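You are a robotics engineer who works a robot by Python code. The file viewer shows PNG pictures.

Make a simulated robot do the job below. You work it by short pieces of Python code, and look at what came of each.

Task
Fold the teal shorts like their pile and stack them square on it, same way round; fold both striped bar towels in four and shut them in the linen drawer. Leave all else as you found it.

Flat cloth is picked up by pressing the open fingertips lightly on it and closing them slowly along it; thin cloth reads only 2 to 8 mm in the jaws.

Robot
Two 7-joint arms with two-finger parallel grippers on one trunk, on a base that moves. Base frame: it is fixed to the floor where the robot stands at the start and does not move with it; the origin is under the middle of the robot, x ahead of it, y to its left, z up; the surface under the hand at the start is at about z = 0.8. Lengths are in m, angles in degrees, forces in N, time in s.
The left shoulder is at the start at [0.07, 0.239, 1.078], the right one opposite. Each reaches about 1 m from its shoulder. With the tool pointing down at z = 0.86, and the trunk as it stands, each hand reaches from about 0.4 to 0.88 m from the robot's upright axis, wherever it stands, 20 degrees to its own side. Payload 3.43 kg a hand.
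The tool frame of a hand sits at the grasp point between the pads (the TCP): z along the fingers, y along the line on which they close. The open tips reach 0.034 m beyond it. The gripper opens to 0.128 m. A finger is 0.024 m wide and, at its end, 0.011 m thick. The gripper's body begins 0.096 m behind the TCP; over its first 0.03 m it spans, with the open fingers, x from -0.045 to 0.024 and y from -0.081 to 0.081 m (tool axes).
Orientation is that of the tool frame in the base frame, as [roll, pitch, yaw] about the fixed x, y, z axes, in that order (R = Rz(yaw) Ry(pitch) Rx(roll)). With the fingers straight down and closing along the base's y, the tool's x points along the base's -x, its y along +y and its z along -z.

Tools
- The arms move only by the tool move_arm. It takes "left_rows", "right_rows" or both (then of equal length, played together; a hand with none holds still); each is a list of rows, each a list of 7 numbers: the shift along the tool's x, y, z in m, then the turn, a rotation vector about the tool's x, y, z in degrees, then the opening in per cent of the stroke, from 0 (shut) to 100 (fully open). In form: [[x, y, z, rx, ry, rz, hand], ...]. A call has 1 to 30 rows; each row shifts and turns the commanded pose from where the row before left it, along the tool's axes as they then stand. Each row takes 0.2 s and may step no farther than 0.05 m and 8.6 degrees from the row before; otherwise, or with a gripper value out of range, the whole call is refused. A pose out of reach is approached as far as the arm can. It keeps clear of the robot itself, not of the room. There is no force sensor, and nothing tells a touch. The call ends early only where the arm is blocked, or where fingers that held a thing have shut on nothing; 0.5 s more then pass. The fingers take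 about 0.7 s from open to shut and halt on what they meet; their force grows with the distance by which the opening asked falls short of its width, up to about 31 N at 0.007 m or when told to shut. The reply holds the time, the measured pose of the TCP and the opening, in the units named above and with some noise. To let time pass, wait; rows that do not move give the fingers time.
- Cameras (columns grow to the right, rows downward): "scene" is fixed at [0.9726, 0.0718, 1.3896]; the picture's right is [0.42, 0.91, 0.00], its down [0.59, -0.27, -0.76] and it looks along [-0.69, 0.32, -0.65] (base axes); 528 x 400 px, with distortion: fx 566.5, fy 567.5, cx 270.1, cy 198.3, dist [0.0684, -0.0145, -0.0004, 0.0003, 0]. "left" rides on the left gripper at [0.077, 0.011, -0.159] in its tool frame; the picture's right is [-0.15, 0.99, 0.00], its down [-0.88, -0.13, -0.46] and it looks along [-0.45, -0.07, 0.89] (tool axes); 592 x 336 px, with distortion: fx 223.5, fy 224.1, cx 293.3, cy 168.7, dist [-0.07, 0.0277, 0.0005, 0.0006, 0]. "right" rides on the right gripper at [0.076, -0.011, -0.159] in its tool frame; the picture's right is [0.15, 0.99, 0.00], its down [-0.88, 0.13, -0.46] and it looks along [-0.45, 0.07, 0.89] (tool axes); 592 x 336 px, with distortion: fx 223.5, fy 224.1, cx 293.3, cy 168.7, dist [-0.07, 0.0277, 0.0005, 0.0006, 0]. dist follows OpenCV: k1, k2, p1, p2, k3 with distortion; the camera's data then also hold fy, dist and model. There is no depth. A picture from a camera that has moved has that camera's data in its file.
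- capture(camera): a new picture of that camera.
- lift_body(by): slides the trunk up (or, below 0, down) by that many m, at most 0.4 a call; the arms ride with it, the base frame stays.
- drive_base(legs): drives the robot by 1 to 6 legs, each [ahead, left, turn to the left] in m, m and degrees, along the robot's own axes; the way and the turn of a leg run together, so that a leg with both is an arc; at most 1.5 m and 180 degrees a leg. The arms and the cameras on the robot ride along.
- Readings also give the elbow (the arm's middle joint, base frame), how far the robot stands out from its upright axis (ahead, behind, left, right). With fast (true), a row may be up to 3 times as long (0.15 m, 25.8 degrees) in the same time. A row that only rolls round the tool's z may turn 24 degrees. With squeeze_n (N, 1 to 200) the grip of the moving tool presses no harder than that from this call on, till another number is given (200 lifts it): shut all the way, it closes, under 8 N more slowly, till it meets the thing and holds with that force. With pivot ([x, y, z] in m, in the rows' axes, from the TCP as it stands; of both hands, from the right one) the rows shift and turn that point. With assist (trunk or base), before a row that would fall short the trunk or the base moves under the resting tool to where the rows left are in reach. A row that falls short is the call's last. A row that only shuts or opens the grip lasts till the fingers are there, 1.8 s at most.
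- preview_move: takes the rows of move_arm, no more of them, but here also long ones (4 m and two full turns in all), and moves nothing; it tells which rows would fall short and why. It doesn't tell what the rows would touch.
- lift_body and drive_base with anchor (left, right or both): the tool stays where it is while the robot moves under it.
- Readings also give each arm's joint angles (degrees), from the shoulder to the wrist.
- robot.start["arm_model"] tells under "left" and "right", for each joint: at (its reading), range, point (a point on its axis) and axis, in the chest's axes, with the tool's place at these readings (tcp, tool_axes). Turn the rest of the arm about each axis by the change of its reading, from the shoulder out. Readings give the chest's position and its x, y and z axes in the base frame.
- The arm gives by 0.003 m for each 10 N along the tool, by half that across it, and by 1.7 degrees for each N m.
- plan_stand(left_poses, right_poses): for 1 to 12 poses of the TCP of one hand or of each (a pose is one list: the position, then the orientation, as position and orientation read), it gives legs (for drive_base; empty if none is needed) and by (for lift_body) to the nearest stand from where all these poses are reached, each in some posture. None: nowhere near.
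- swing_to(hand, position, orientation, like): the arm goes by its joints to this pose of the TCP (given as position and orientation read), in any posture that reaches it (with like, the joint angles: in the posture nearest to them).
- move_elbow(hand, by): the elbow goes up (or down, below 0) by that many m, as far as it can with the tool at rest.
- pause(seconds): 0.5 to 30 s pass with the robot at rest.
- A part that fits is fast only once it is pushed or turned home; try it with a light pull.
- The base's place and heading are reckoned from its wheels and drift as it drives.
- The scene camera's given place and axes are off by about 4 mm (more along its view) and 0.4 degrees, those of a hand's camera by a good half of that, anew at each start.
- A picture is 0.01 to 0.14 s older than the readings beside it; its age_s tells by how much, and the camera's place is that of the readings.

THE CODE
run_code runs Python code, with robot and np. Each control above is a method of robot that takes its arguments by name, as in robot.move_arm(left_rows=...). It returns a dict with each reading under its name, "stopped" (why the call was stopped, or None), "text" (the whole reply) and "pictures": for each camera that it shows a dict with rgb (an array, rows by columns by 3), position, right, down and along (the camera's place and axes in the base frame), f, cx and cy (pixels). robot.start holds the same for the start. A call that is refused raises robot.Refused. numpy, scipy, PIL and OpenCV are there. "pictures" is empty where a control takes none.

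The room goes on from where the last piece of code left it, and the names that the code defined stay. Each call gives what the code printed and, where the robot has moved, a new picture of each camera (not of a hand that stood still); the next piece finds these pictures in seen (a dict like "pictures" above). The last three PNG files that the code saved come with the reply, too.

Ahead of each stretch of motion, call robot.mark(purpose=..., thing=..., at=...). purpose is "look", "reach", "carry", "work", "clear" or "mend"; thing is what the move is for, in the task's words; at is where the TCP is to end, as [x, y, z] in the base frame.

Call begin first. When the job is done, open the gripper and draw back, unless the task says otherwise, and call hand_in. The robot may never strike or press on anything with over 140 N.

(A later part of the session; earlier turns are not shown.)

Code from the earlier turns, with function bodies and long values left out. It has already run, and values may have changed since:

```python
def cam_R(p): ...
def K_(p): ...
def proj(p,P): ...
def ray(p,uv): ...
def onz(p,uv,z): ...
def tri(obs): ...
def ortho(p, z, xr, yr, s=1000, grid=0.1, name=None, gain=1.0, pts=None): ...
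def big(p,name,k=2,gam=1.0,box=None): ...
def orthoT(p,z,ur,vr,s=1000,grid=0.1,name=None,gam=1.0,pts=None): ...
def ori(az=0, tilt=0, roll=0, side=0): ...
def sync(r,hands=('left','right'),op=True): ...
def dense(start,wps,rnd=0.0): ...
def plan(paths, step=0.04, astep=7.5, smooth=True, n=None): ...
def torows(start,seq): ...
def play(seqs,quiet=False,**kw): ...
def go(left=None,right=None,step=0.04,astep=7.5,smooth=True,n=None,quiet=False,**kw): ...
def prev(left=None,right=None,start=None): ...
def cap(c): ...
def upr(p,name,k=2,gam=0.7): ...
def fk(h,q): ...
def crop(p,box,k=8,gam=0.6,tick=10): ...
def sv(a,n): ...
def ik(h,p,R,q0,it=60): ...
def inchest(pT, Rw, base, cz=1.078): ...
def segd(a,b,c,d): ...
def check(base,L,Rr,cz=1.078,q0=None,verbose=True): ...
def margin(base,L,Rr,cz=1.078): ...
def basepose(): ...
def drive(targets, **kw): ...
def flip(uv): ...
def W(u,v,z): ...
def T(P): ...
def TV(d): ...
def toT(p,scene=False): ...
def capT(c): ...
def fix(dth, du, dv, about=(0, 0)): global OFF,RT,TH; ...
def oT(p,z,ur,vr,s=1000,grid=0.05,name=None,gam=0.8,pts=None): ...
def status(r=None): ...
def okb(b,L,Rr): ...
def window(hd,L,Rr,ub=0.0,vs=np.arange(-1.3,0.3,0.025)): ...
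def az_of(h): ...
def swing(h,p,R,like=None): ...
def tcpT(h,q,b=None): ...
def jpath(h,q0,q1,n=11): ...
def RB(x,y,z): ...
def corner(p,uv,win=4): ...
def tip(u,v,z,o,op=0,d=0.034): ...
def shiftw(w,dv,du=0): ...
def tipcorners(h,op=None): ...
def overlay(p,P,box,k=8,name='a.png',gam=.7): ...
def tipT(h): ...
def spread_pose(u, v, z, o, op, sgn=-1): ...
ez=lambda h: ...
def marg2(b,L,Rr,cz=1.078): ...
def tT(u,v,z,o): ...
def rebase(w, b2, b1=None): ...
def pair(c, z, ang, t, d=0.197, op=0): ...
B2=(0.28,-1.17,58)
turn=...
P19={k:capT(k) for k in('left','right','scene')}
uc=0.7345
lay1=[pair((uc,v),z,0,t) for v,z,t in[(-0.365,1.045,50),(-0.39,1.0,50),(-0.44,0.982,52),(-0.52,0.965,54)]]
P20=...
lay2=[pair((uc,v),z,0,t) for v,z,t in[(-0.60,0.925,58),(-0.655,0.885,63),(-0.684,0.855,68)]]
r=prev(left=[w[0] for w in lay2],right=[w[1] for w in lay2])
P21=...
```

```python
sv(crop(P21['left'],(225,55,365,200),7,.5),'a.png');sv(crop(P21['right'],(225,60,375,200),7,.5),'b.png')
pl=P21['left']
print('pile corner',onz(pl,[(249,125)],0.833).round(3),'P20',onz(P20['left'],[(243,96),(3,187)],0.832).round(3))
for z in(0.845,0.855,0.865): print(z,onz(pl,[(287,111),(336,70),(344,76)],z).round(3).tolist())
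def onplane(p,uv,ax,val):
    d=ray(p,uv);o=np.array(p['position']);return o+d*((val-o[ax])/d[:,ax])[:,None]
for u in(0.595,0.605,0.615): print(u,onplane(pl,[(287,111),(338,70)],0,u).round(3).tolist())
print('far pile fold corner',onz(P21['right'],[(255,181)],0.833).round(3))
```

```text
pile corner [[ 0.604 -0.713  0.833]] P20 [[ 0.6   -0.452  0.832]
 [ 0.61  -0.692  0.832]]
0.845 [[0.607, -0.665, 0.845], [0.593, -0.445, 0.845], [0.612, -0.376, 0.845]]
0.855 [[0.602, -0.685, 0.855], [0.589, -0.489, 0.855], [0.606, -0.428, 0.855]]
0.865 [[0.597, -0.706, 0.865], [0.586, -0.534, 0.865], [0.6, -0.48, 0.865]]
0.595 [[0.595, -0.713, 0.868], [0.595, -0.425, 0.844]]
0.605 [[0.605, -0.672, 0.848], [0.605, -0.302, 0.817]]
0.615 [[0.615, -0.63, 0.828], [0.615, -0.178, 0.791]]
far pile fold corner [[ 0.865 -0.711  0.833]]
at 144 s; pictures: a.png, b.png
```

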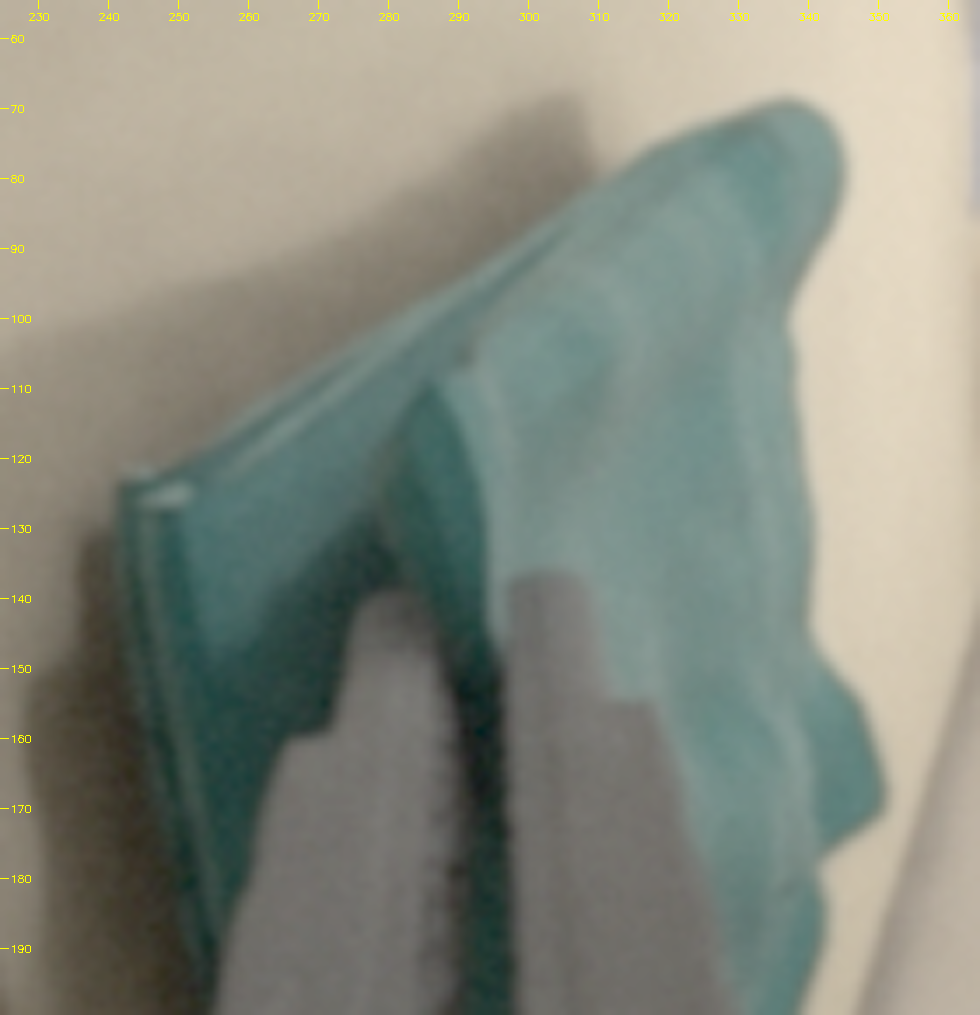

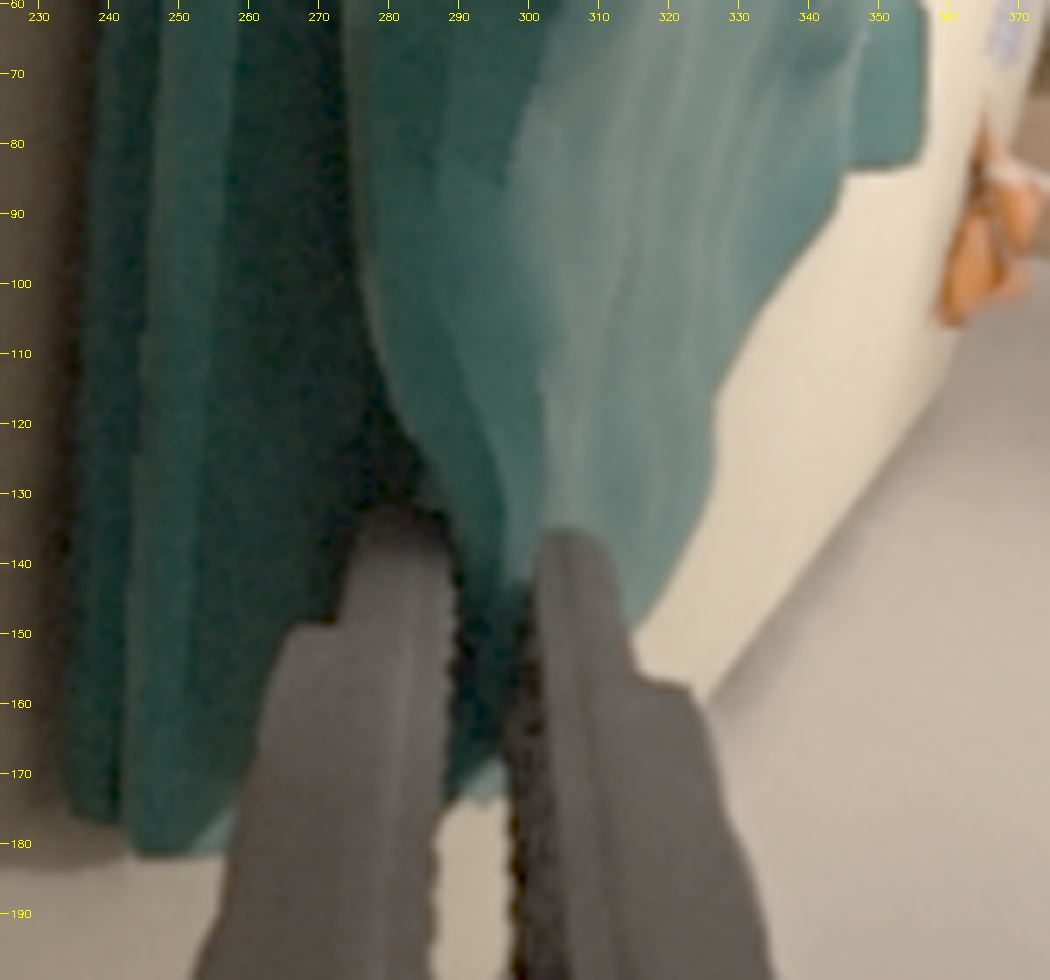

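```python
def upy(ws,op):
    return tuple((w[0]+w[1].apply([0,(op*0.00128-0.008)/2,0]),w[1],op) for w in ws)
a=pair((uc+0.002,-0.693),0.851,0,68)
seq=[a,upy(a,14),upy(a,26),upy(a,26)]+[upy(pair((uc+0.002,v),z,0,68),26) for v,z in[(-0.705,0.851),(-0.722,0.851),(-0.742,0.853),(-0.758,0.865),(-0.765,0.89)]]
r=prev(left=[w[0] for w in seq],right=[w[1] for w in seq])
if 'every row' in r['text']:
    play({'left':[seq[0][0]],'right':[seq[0][1]]},quiet=True)
    robot.mark(purpose='clear',thing='teal shorts',at=seq[-1][1][0].tolist())
    play({'left':[w[0] for w in seq[1:]],'right':[w[1] for w in seq[1:]]})
    wl=[tip(0.60,-0.74,0.98,ori(0,0,0,45),50),tip(0.55,-0.64,1.03,ori(0,0,0,18),70)]
    wr=[tip(0.82,-0.74,0.98,ori(0,0,0,45),50),tip(0.80,-0.66,1.03,ori(0,0,0,18),70)]
    r=prev(left=wl,right=wr)
    if 'every row' in r['text']:
        go(left=wl,right=wr)
    P22={k:capT(k) for k in('left','right','scene')}
    oT(P22['left'],0.845,(0.5,1.0),(-0.8,-0.3),s=1800,name='a.png',gam=.5);oT(P22['right'],0.845,(0.5,1.0),(-0.8,-0.3),s=1800,name='b.png',gam=.5)
```

```text
left hand would fall short: row 8, 9 (row 8: the arm would meet the robot's body; short by 0.016 m and 0.0 degrees; the last pose is in reach with the trunk moved by -0.15 m; with assist the robot looks for a place from which the rows are in reach)
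at 145 s; pictures: scene
```

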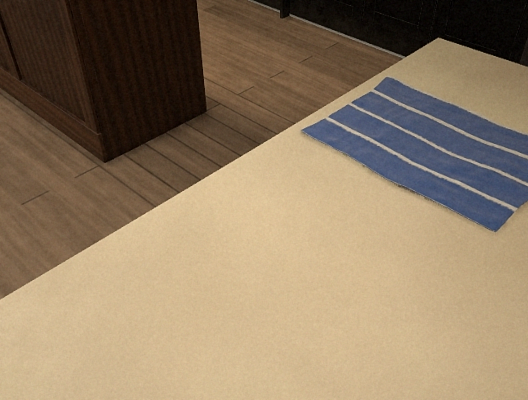

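```python
seq=[a,upy(a,14),upy(a,26),upy(a,26)]+[upy(pair((uc+0.002,v),z,0,t),26) for v,z,t in[(-0.706,0.851,68),(-0.722,0.851,66),(-0.740,0.853,62),(-0.753,0.866,56),(-0.757,0.89,50)]]
wl=[tip(0.61,-0.74,0.97,ori(0,0,0,35),50),tip(0.55,-0.64,1.03,ori(0,0,0,15),70)]
wr=[tip(0.82,-0.74,0.97,ori(0,0,0,35),50),tip(0.80,-0.66,1.03,ori(0,0,0,15),70)]
r=prev(left=[w[0] for w in seq]+wl,right=[w[1] for w in seq]+wr)
if 'every row' in r['text']:
    play({'left':[seq[0][0]],'right':[seq[0][1]]},quiet=True)
    robot.mark(purpose='clear',thing='teal shorts',at=wr[-1][0].tolist())
    play({'left':[w[0] for w in seq[1:]],'right':[w[1] for w in seq[1:]]})
    go(left=wl,right=wr)
    P22={k:capT(k) for k in('left','right','scene')}
    oT(P22['left'],0.845,(0.5,1.0),(-0.8,-0.3),s=1800,name='a.png',gam=.5);oT(P22['right'],0.845,(0.5,1.0),(-0.8,-0.3),s=1800,name='b.png',gam=.5)
```

```text
every row is in reach
left T [ 0.6376 -0.7756  0.9216] err mm [-0.4 -0.6  0.1] deg 0.3 open 0.0331 J [114, -15, -109, 106, 80, -103, 58] elb [ 0.43 -0.74  1.23]
right T [ 0.8358 -0.7757  0.9206] err mm [ 0.8 -0.8 -0.9] deg 0.1 open 0.0331 J [85, 67, -84, 125, -116, 48, -56] elb [ 0.94 -1.28  1.06]
t 147.7 stopped None base [ 0.278 -1.164 57.4  ] chest z 1.0752
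left T [ 0.5502 -0.6492  1.0627] err mm [ 0.2 -0.4 -0.1] deg 0.3 open 0.0901 J [118, 18, -94, 99, 103, -97, 21] elb [ 0.23 -0.61  1.27]
right T [ 0.8001 -0.6695  1.0624] err mm [ 0.1 -0.7 -0.4] deg 0.2 open 0.0893 J [107, 33, -84, 85, -82, 92, -69] elb [ 0.88 -1.04  1.19]
t 149.8 stopped None base [ 0.278 -1.164 57.4  ] chest z 1.0762
at 150 s; pictures: scene, right, left, a.png, b.png
```

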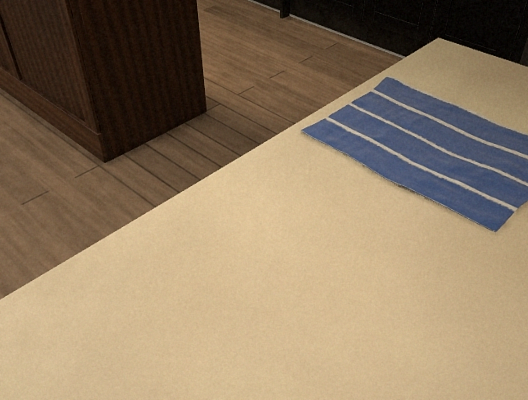

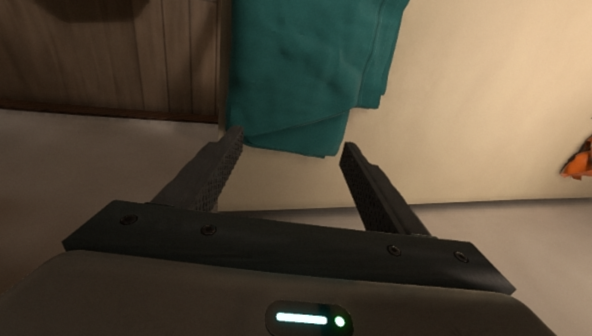

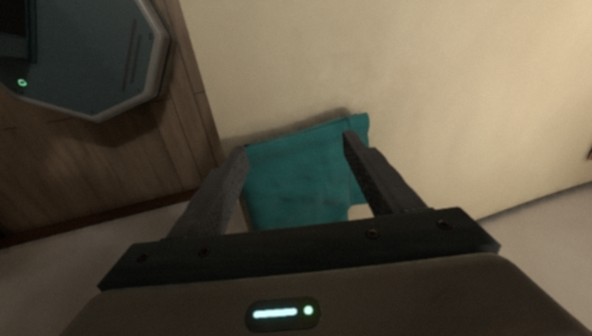

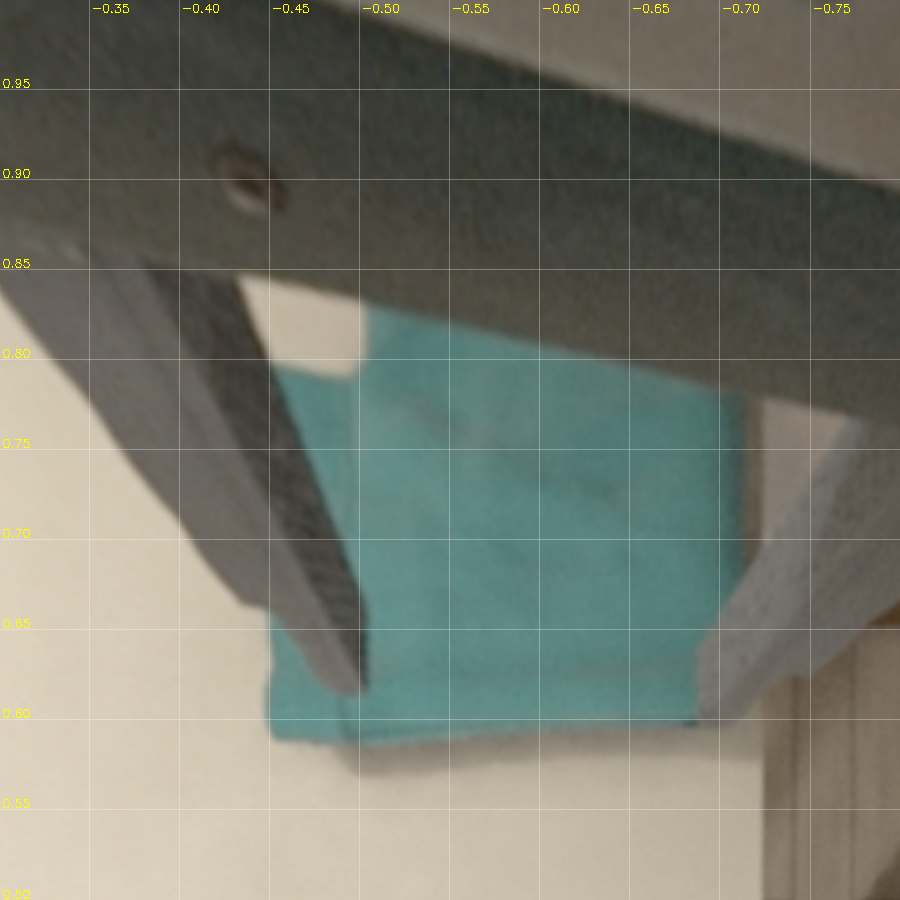

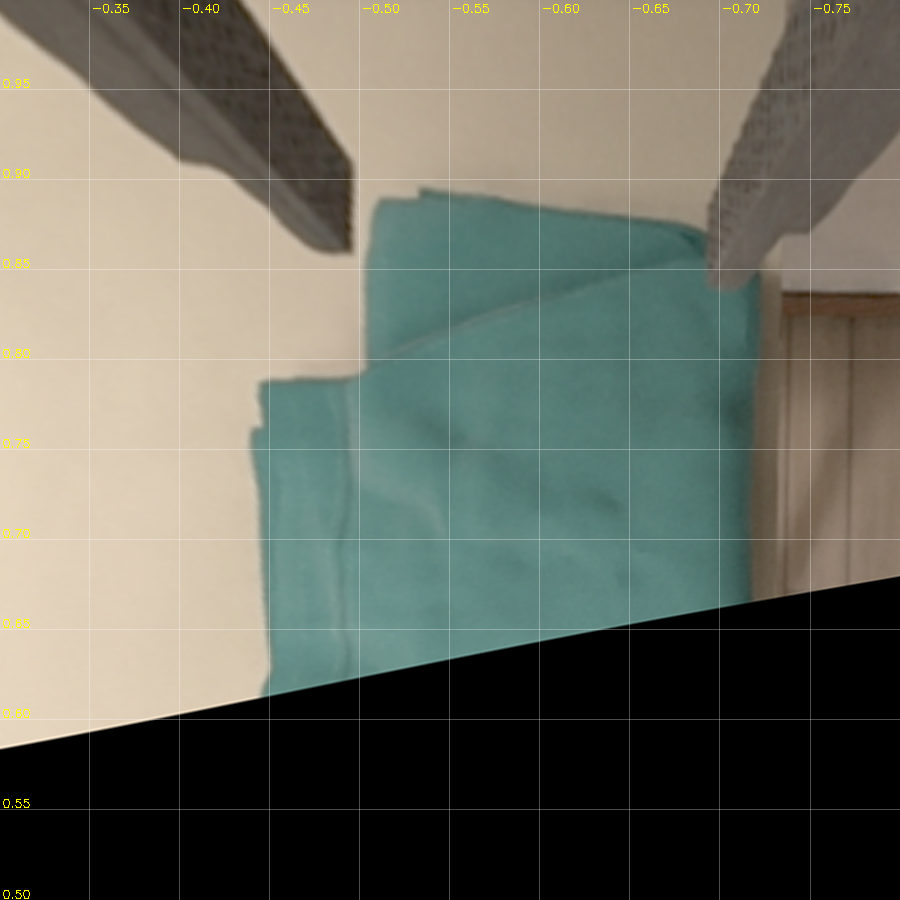

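```python
fix(0,-0.005,0.011)
robot.mark(purpose='reach',thing='blue striped bar towel',at=W(0.69,0.525,1.06).tolist())
drive([(-0.06,-0.85,45),(0.0,0.2,35)])
P23={k:capT(k) for k in('left','right','scene')}
oT(P23['left'],0.802,(0.25,1.1),(0.15,0.95),s=1200,name='a.png');oT(P23['right'],0.802,(0.25,1.1),(0.15,0.95),s=1200,name='b.png')
```

```text
left T [0.4506 0.5593 1.0623] err mm [0. 0. 0.] deg 0.0 open 0.0901 J [118, 18, -94, 99, 103, -97, 22] elb [0.17 0.72 1.27]
right T [0.6724 0.4412 1.062 ] err mm [0. 0. 0.] deg 0.0 open 0.0893 J [107, 33, -84, 85, -82, 92, -69] elb [0.6  0.06 1.19]
t 157.9 stopped None base [-0.     0.193 34.   ] chest z 1.0762
base T [-0.     0.193 34.   ]
at 158 s; pictures: scene, right, left, a.png, b.png
```

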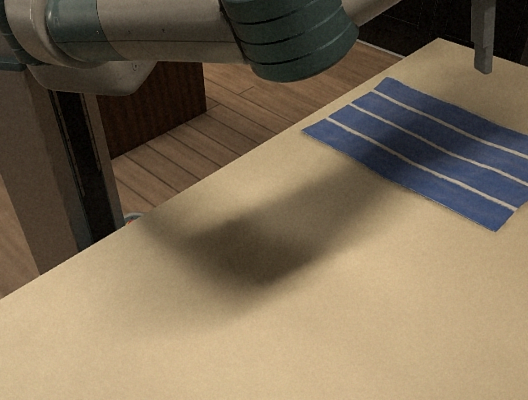

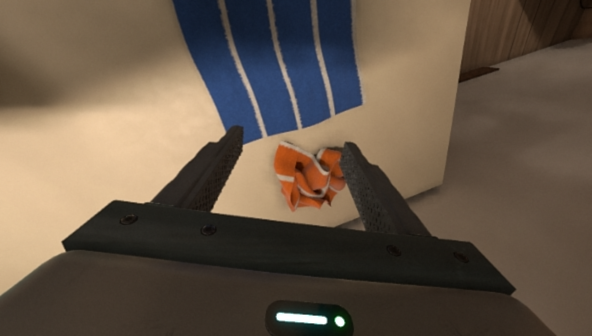

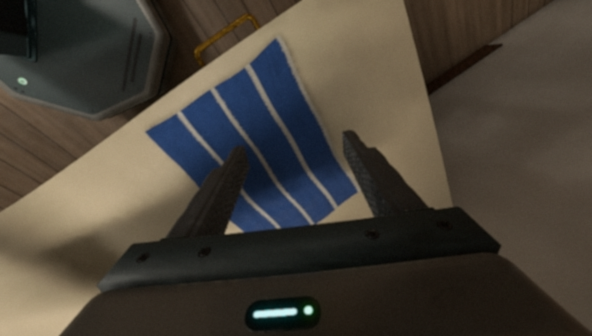

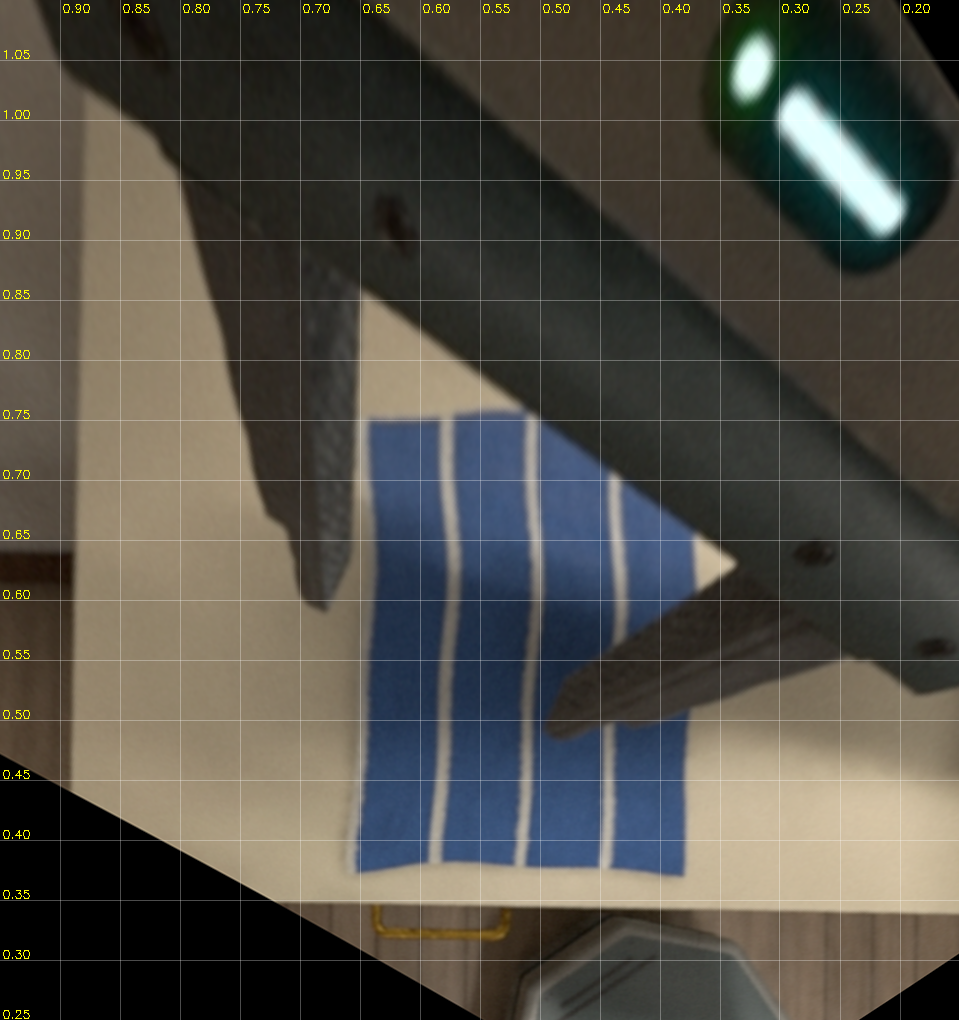

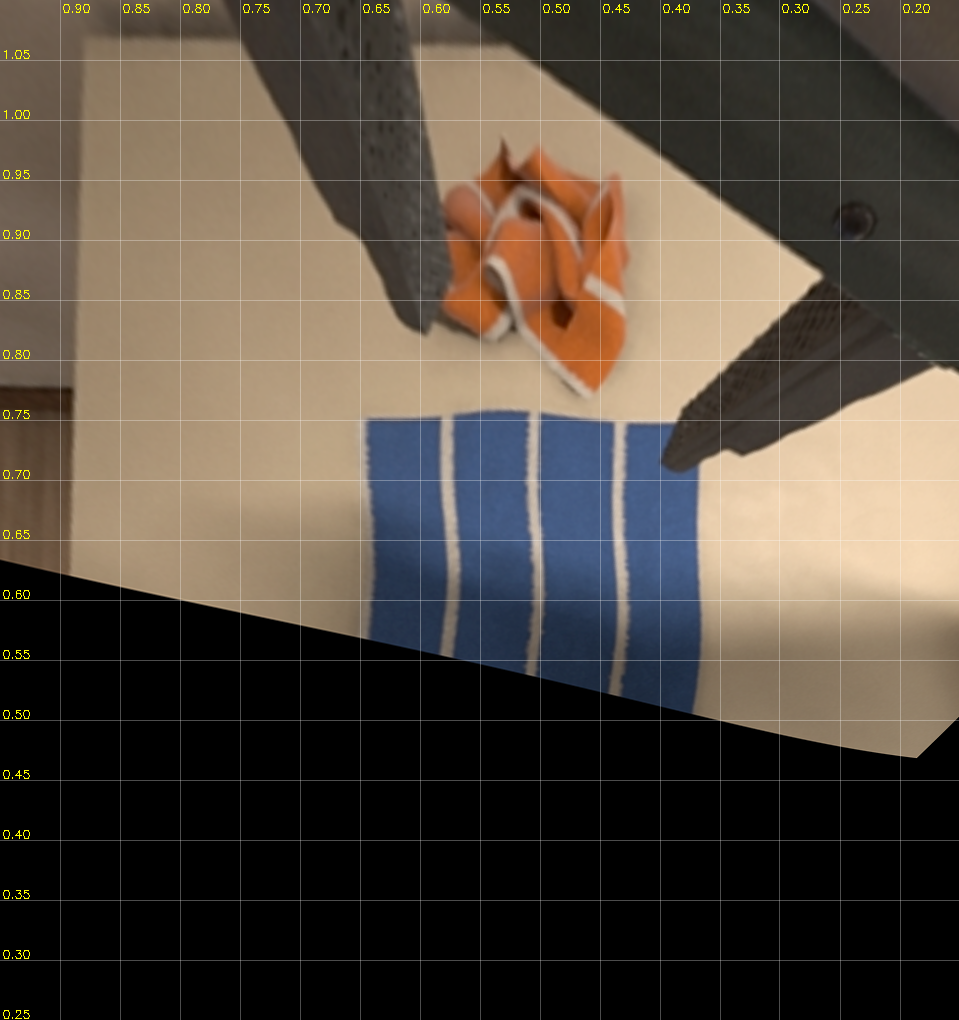

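```python
fix(0.9,-0.011,0.009,about=(0.345,0.52))
oB=ori(0)
wl=[(W(0.415,0.529,0.89),oB,47)];wr=[(W(0.695,0.525,0.89),oB,47)]
layB=[pair((0.555,v),z,0,t,d=0.28) for v,z,t in[(0.60,0.95,30),(0.58,0.915,35),(0.53,0.885,42),(0.48,0.85,50),(0.44,0.815,55),(0.39,0.82,50)]]
r=prev(left=wl+[(W(0.415,0.529,0.835),oB,47)]+[w[0] for w in layB],right=wr+[(W(0.695,0.525,0.835),oB,47)]+[w[1] for w in layB])
if 'every row' in r['text']:
    robot.mark(purpose='reach',thing='blue striped bar towel',at=W(0.695,0.525,0.835).tolist())
    go(left=wl,right=wr,astep=7)
    P24={k:capT(k) for k in('left','right','scene')}
    oT(P24['left'],0.802,(0.3,0.6),(0.33,0.73),s=2200,name='a.png',pts=tipcorners('left'));oT(P24['right'],0.802,(0.55,0.85),(0.33,0.73),s=2200,name='b.png',pts=tipcorners('right'))
```

```text
every row is in reach
left T [0.415  0.5286 0.89  ] err mm [-0.  -0.4  0. ] deg 0.1 open 0.0601 J [103, 20, -99, 107, 100, -82, 50] elb [0.17 0.76 1.17]
right T [0.6948 0.5252 0.8899] err mm [-0.2  0.2 -0.1] deg 0.2 open 0.0593 J [95, 17, -91, 58, -86, 93, -103] elb [0.58 0.2  1.11]
t 160.7 stopped None base [-6.00e-03  1.97e-01  3.49e+01] chest z 1.0761
at 161 s; pictures: scene, right, left, a.png, b.png
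```

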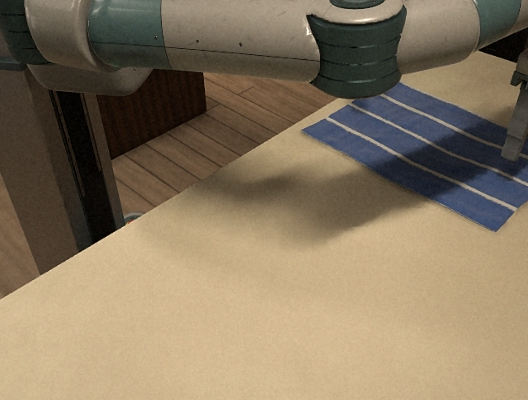

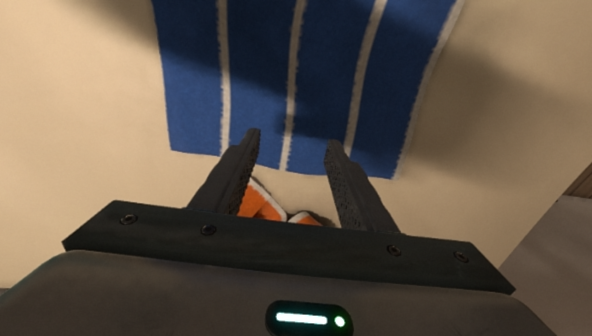

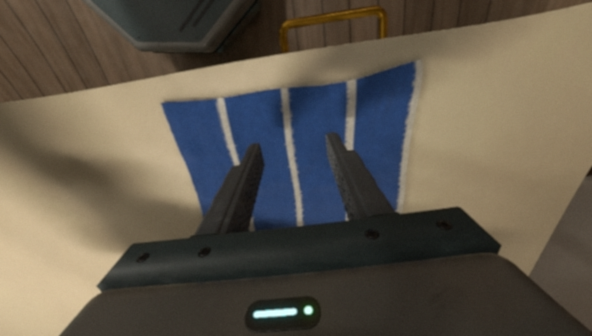

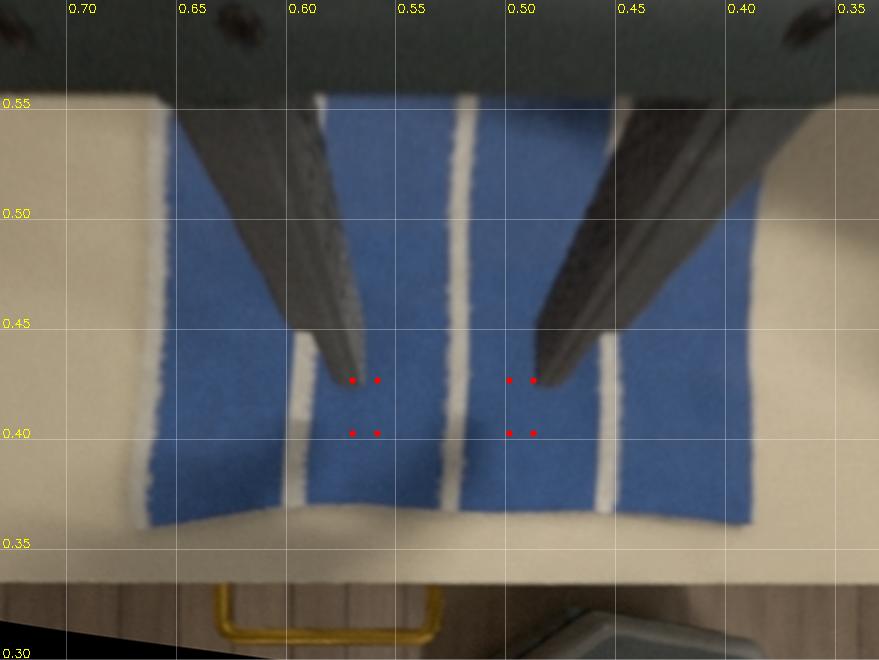

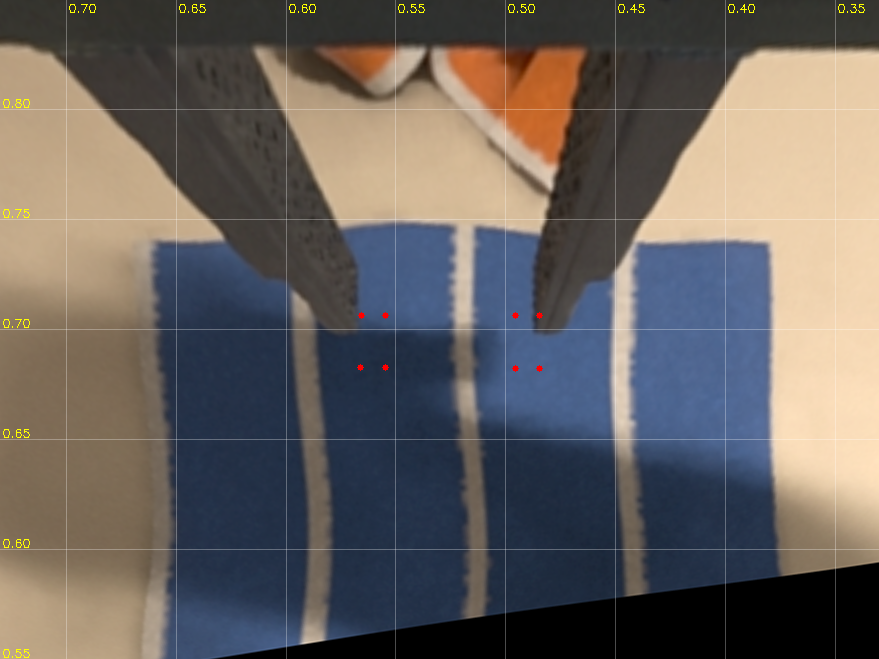

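```python
def pinch(hands,op0,zc,ops=None,lo=0.6,hi=5):
    # hands: {hand:(u,v,R)}; zc: commanded TCP height
    s=plan({h:[(W(u,v,zc+0.013),o,op0)] for h,(u,v,o) in hands.items()},step=0.025)
    for dz in(0.005,0):
        for h,(u,v,o) in hands.items(): s[h].append((W(u,v,zc+dz),o,op0))
    play(s)
    if not all(lo<ez(h)<hi for h in hands): print('check the press');return False
    ops=ops or [*np.arange(op0-6,11,-6),6,0,0]
    play({h:[(W(u,v,zc),o,float(x)) for x in ops] for h,(u,v,o) in hands.items()});return True
ok=pinch({'left':(0.415,0.5285,oB),'right':(0.695,0.523,oB)},47,0.8335)
if ok:
    robot.mark(purpose='work',thing='blue striped bar towel, first fold',at=W(0.695,0.58,0.97).tolist())
    ups=[pair((0.555,v),z,0,t,d=0.28) for v,z,t in[(0.527,0.87,3),(0.535,0.93,12),(0.59,0.945,28)]]
    go(left=[w[0] for w in ups],right=[w[1] for w in ups],step=0.022,astep=5)
    P25={k:capT(k) for k in('left','right','scene')}
    big(P25['scene'],'a.png',4,.6,(280,20,528,260));big(P25['left'],'b.png',2,.5);big(P25['right'],'c.png',2,.5)
```

```text
left T [0.4151 0.5283 0.8353] err mm [ 0.1 -0.2  1.8] deg 0.2 open 0.0601 J [99, 20, -102, 108, 95, -79, 51] elb [0.18 0.76 1.14]
right T [0.6945 0.5232 0.8356] err mm [-0.5  0.2  2.1] deg 0.2 open 0.0593 J [91, 18, -92, 60, -88, 88, -103] elb [0.58 0.2  1.08]
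t 161.9 stopped None base [-6.00e-03  1.97e-01  3.49e+01] chest z 1.0768
left T [0.4154 0.528  0.8355] err mm [ 0.4 -0.5  2. ] deg 0.2 open 0.0101 J [99, 20, -102, 108, 95, -79, 51] elb [0.18 0.76 1.14]
right T [0.695  0.5237 0.8356] err mm [-0.   0.7  2.1] deg 0.2 open 0.0101 J [91, 18, -92, 60, -88, 88, -103] elb [0.58 0.2  1.08]
t 165.2 stopped None base [-6.00e-03  1.97e-01  3.49e+01] chest z 1.0766
left T [0.4151 0.5743 0.9745] err mm [ 0.1  0.3 -0.5] deg 0.2 open 0.0097 J [117, 12, -105, 107, 96, -98, 54] elb [0.19 0.7  1.26]
right T [0.6948 0.574  0.9753] err mm [-0.2 -0.   0.3] deg 0.1 open 0.0097 J [94, 25, -80, 70, -86, 75, -100] elb [0.6  0.14 1.11]
t 168.9 stopped None base [-6.00e-03  1.97e-01  3.49e+01] chest z 1.0756
at 169 s; pictures: scene, right, left, a.png, b.png, c.png
```

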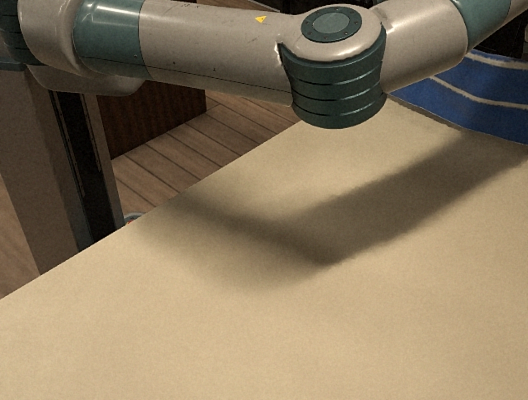

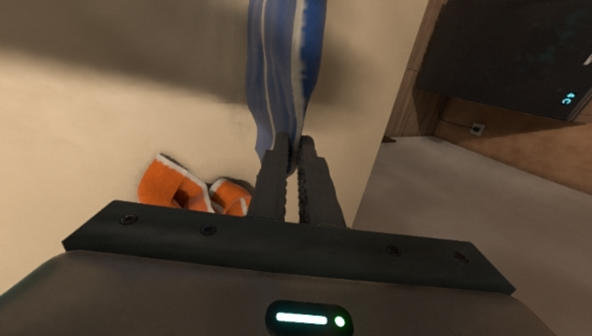

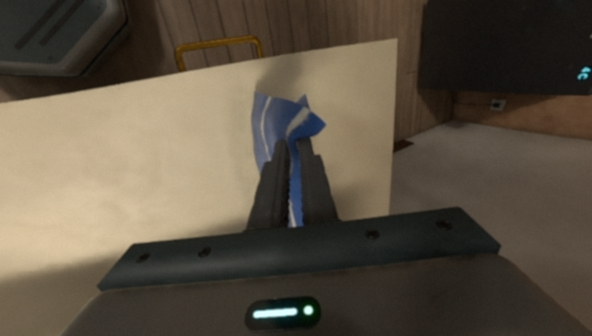

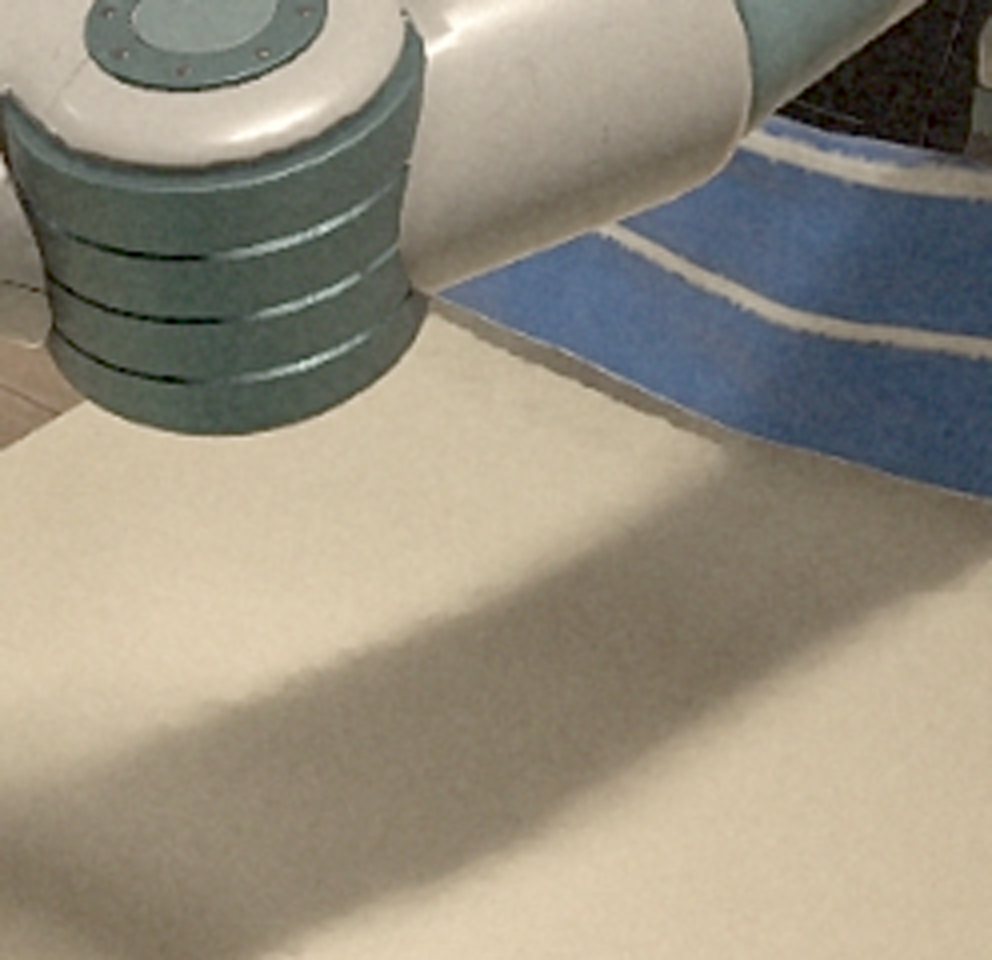

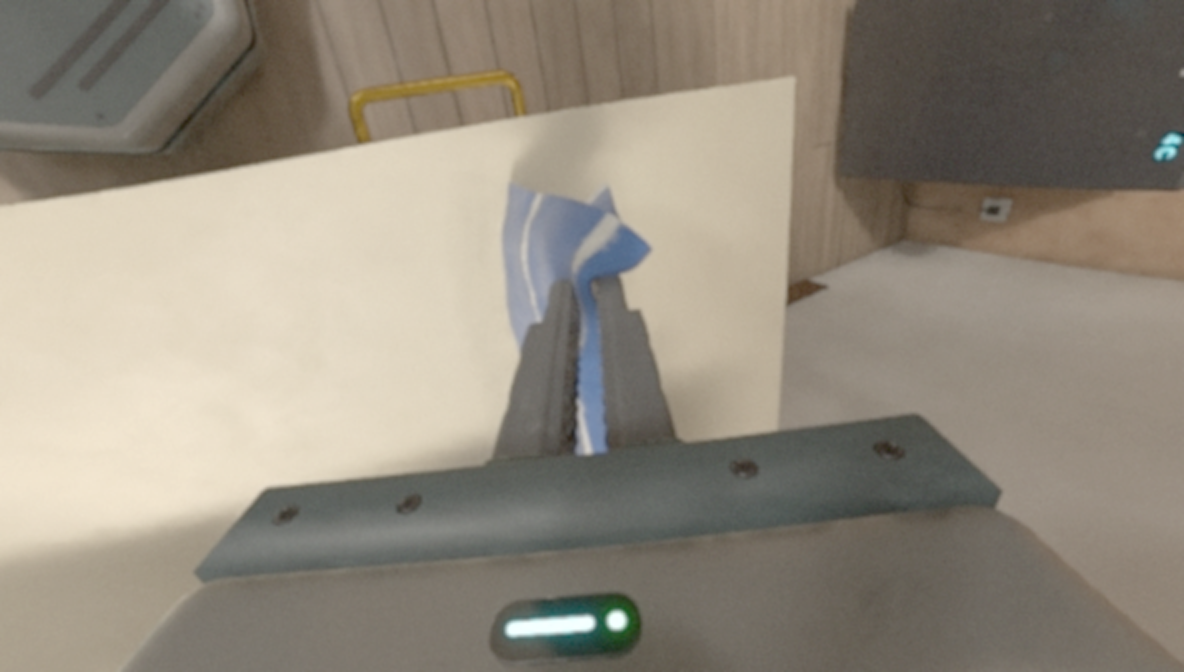

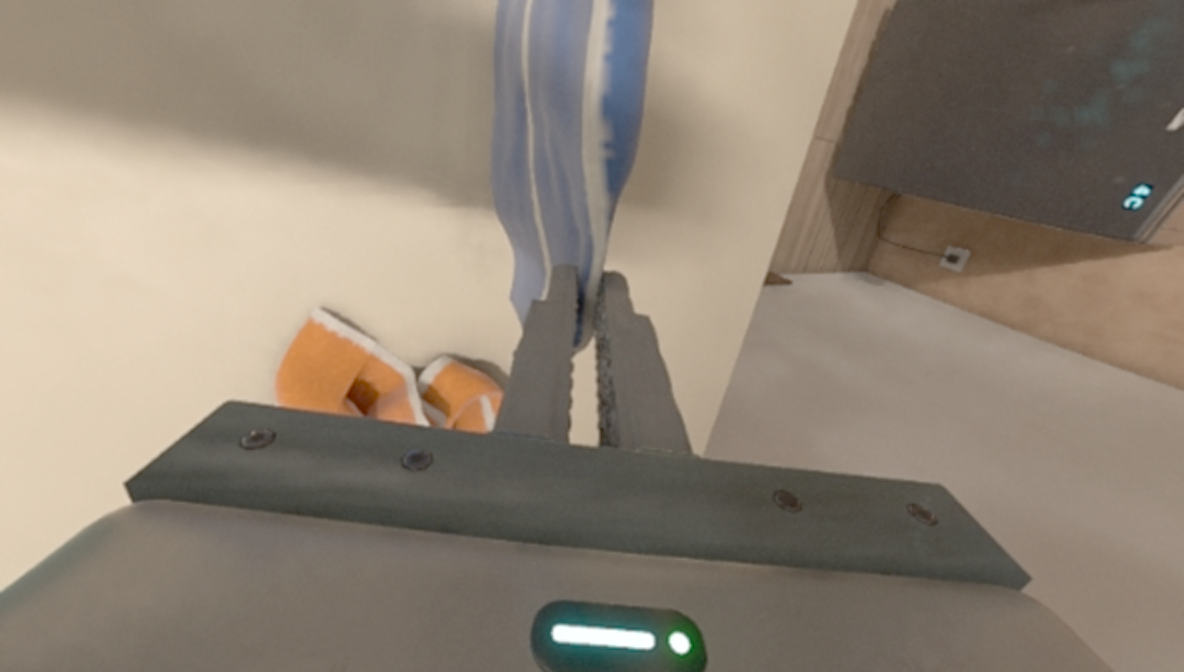

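```python
layB=[pair((0.555,v),z,0,t,d=0.28) for v,z,t in[(0.583,0.918,32),(0.55,0.90,37),(0.50,0.875,44),(0.46,0.845,51),(0.43,0.819,56)]]
a=layB[-1]
def upy(ws,op,w0=0.009): return tuple((w[0]+w[1].apply([0,(op*0.00128-w0)/2,0]),w[1],op) for w in ws)
rel=[upy(a,16),upy(a,28),upy(a,28)]+[upy(pair((0.555,v),z,0,t,d=0.28),28) for v,z,t in[(0.418,0.819,56),(0.402,0.819,55),(0.385,0.822,52),(0.372,0.84,46),(0.37,0.87,40)]]
r=prev(left=[w[0] for w in layB+rel],right=[w[1] for w in layB+rel])
if 'every row' in r['text']:
    robot.mark(purpose='work',thing='blue striped bar towel, first fold',at=a[1][0].tolist())
    go(left=[w[0] for w in layB],right=[w[1] for w in layB],step=0.018,astep=5)
    P26={k:capT(k) for k in('left','right','scene')}
    big(P26['scene'],'a.png',4,.6,(280,20,528,260));big(P26['left'],'b.png',2,.5);big(P26['right'],'c.png',2,.5)
```

```text
left hand would fall short: row 9, 10, 11 (row 9: the arm would meet the robot's body; short by 0.009 m and 0.0 degrees; another posture of the arm reaches the last pose; with assist the robot looks for a place from which the rows are in reach)
at 169 s; pictures: scene
```

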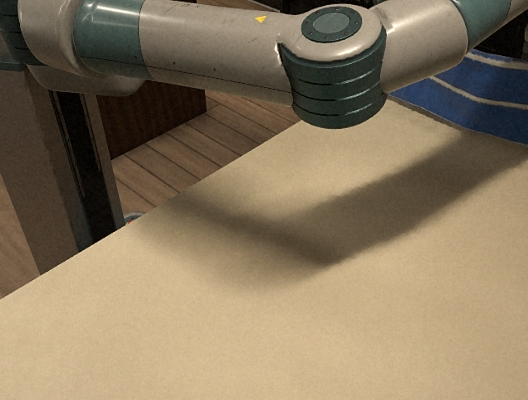

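```python
dv=0.05
layB=[pair((0.555,v+dv),z,0,t,d=0.28) for v,z,t in[(0.585,0.93,31),(0.575,0.914,33),(0.545,0.898,37),(0.50,0.875,44),(0.46,0.845,51),(0.43,0.819,56)]]
a=layB[-1]
rel=[upy(a,16),upy(a,28),upy(a,28)]+[upy(pair((0.555,v+dv),z,0,t,d=0.28),28) for v,z,t in[(0.418,0.819,56),(0.402,0.819,55),(0.385,0.822,52),(0.372,0.84,46),(0.37,0.87,40)]]
r=prev(left=[w[0] for w in layB+rel],right=[w[1] for w in layB+rel])
if 'every row' in r['text']:
    robot.mark(purpose='work',thing='blue striped bar towel, first fold',at=a[1][0].tolist())
    go(left=[w[0] for w in layB],right=[w[1] for w in layB],step=0.018,astep=5)
    P26={k:capT(k) for k in('left','right','scene')}
    big(P26['scene'],'a.png',4,.6,(280,20,528,260));big(P26['left'],'b.png',2,.5);big(P26['right'],'c.png',2,.5)
```

```text
every row is in reach
left T [0.4149 0.452  0.8377] err mm [-0.1  0.2 -0.3] deg 0.1 open 0.0082 J [108, -20, -122, 101, 91, -106, 80] elb [0.32 0.51 1.18]
right T [0.695  0.4515 0.838 ] err mm [ 0.  -0.3 -0. ] deg 0.1 open 0.0023 J [68, 52, -73, 97, -86, 37, -111] elb [ 0.59 -0.07  0.98]
t 172.9 stopped None base [-6.00e-03  1.97e-01  3.49e+01] chest z 1.0755
at 173 s; pictures: scene, right, left, a.png, b.png, c.png
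```

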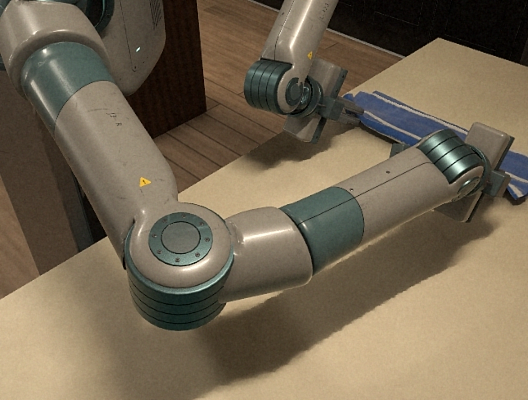

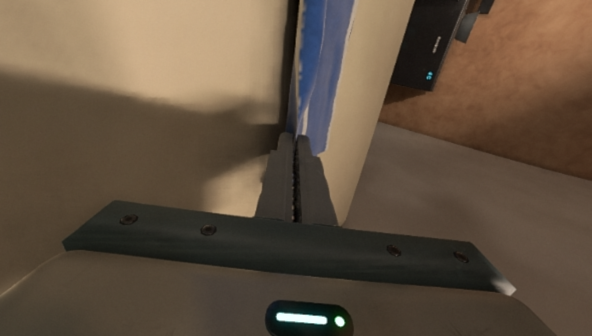

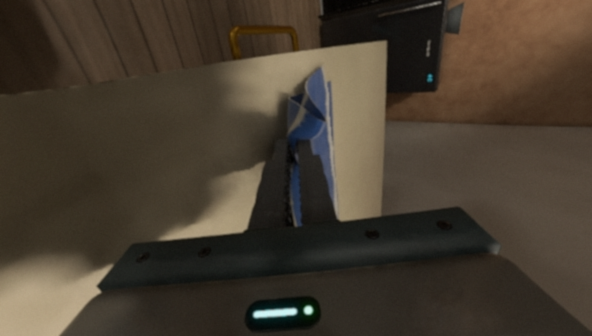

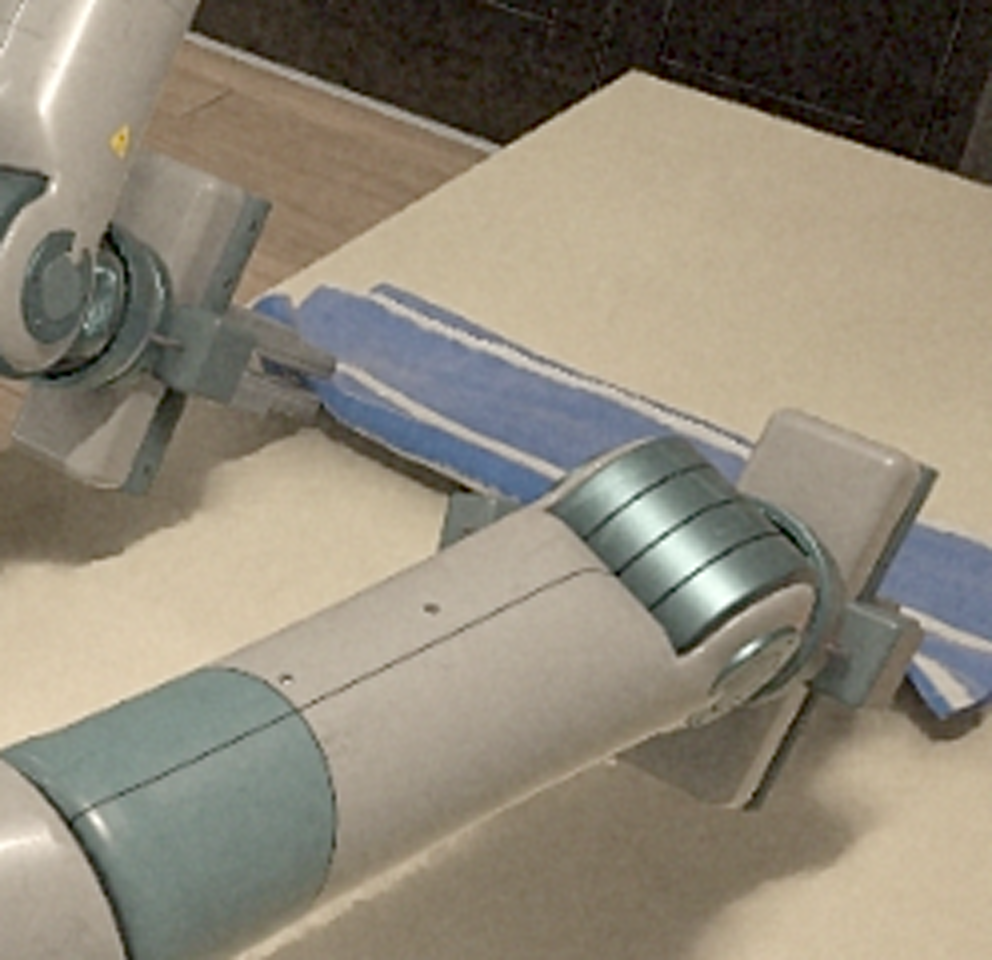

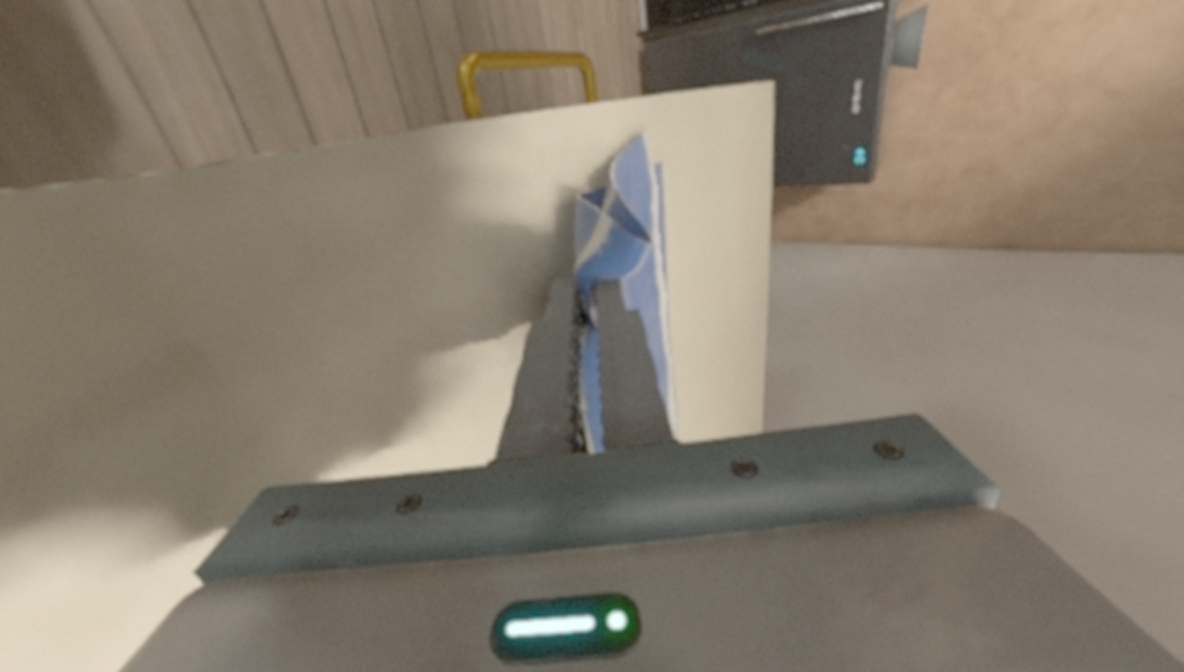

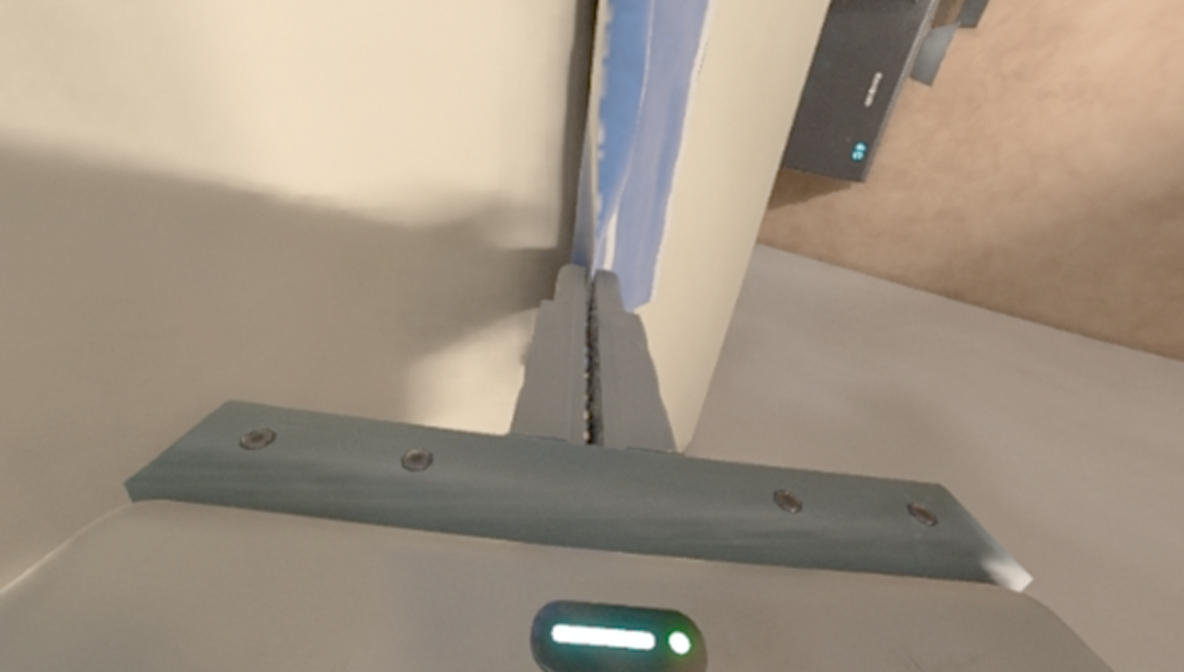

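```python
rel=[(upy(a,16)[0],upy(a,16,0.003)[1])]+[(x[0],y[1]) for x,y in[(upy(w,28),upy(w,28,0.004)) for w in[a,a]+[pair((0.555,v+dv),z,0,t,d=0.28) for v,z,t in[(0.418,0.819,56),(0.402,0.819,55),(0.385,0.822,52),(0.372,0.84,46),(0.37,0.87,40)]]]]
wl=[(W(0.44,0.50,0.97),ori(0,0,0,8),70)];wr=[(W(0.70,0.47,0.99),ori(0,8,0,8),60)]
robot.mark(purpose='clear',thing='blue striped bar towel',at=wr[0][0].tolist())
play({'left':[w[0] for w in rel],'right':[w[1] for w in rel]},quiet=True)
go(left=wl,right=wr)
P27={k:capT(k) for k in('left','right','scene')}
oT(P27['left'],0.805,(0.3,0.7),(0.38,0.73),s=2200,name='a.png',gam=.6);oT(P27['right'],0.805,(0.55,1.05),(0.33,0.73),s=2000,name='b.png');big(P27['scene'],'c.png',4,.6,(280,20,528,260))
```

```text
left T [0.4396 0.4997 0.9693] err mm [-0.4 -0.3 -0.7] deg 0.1 open 0.0893 J [110, 12, -95, 101, 104, -92, 52] elb [0.2  0.71 1.22]
right T [0.7005 0.4702 0.9896] err mm [ 0.5  0.2 -0.4] deg 0.2 open 0.0764 J [101, 30, -86, 78, -90, 92, -96] elb [0.6  0.11 1.15]
t 177.7 stopped None base [-6.00e-03  1.97e-01  3.49e+01] chest z 1.0768
at 178 s; pictures: scene, right, left, a.png, b.png, c.png
```

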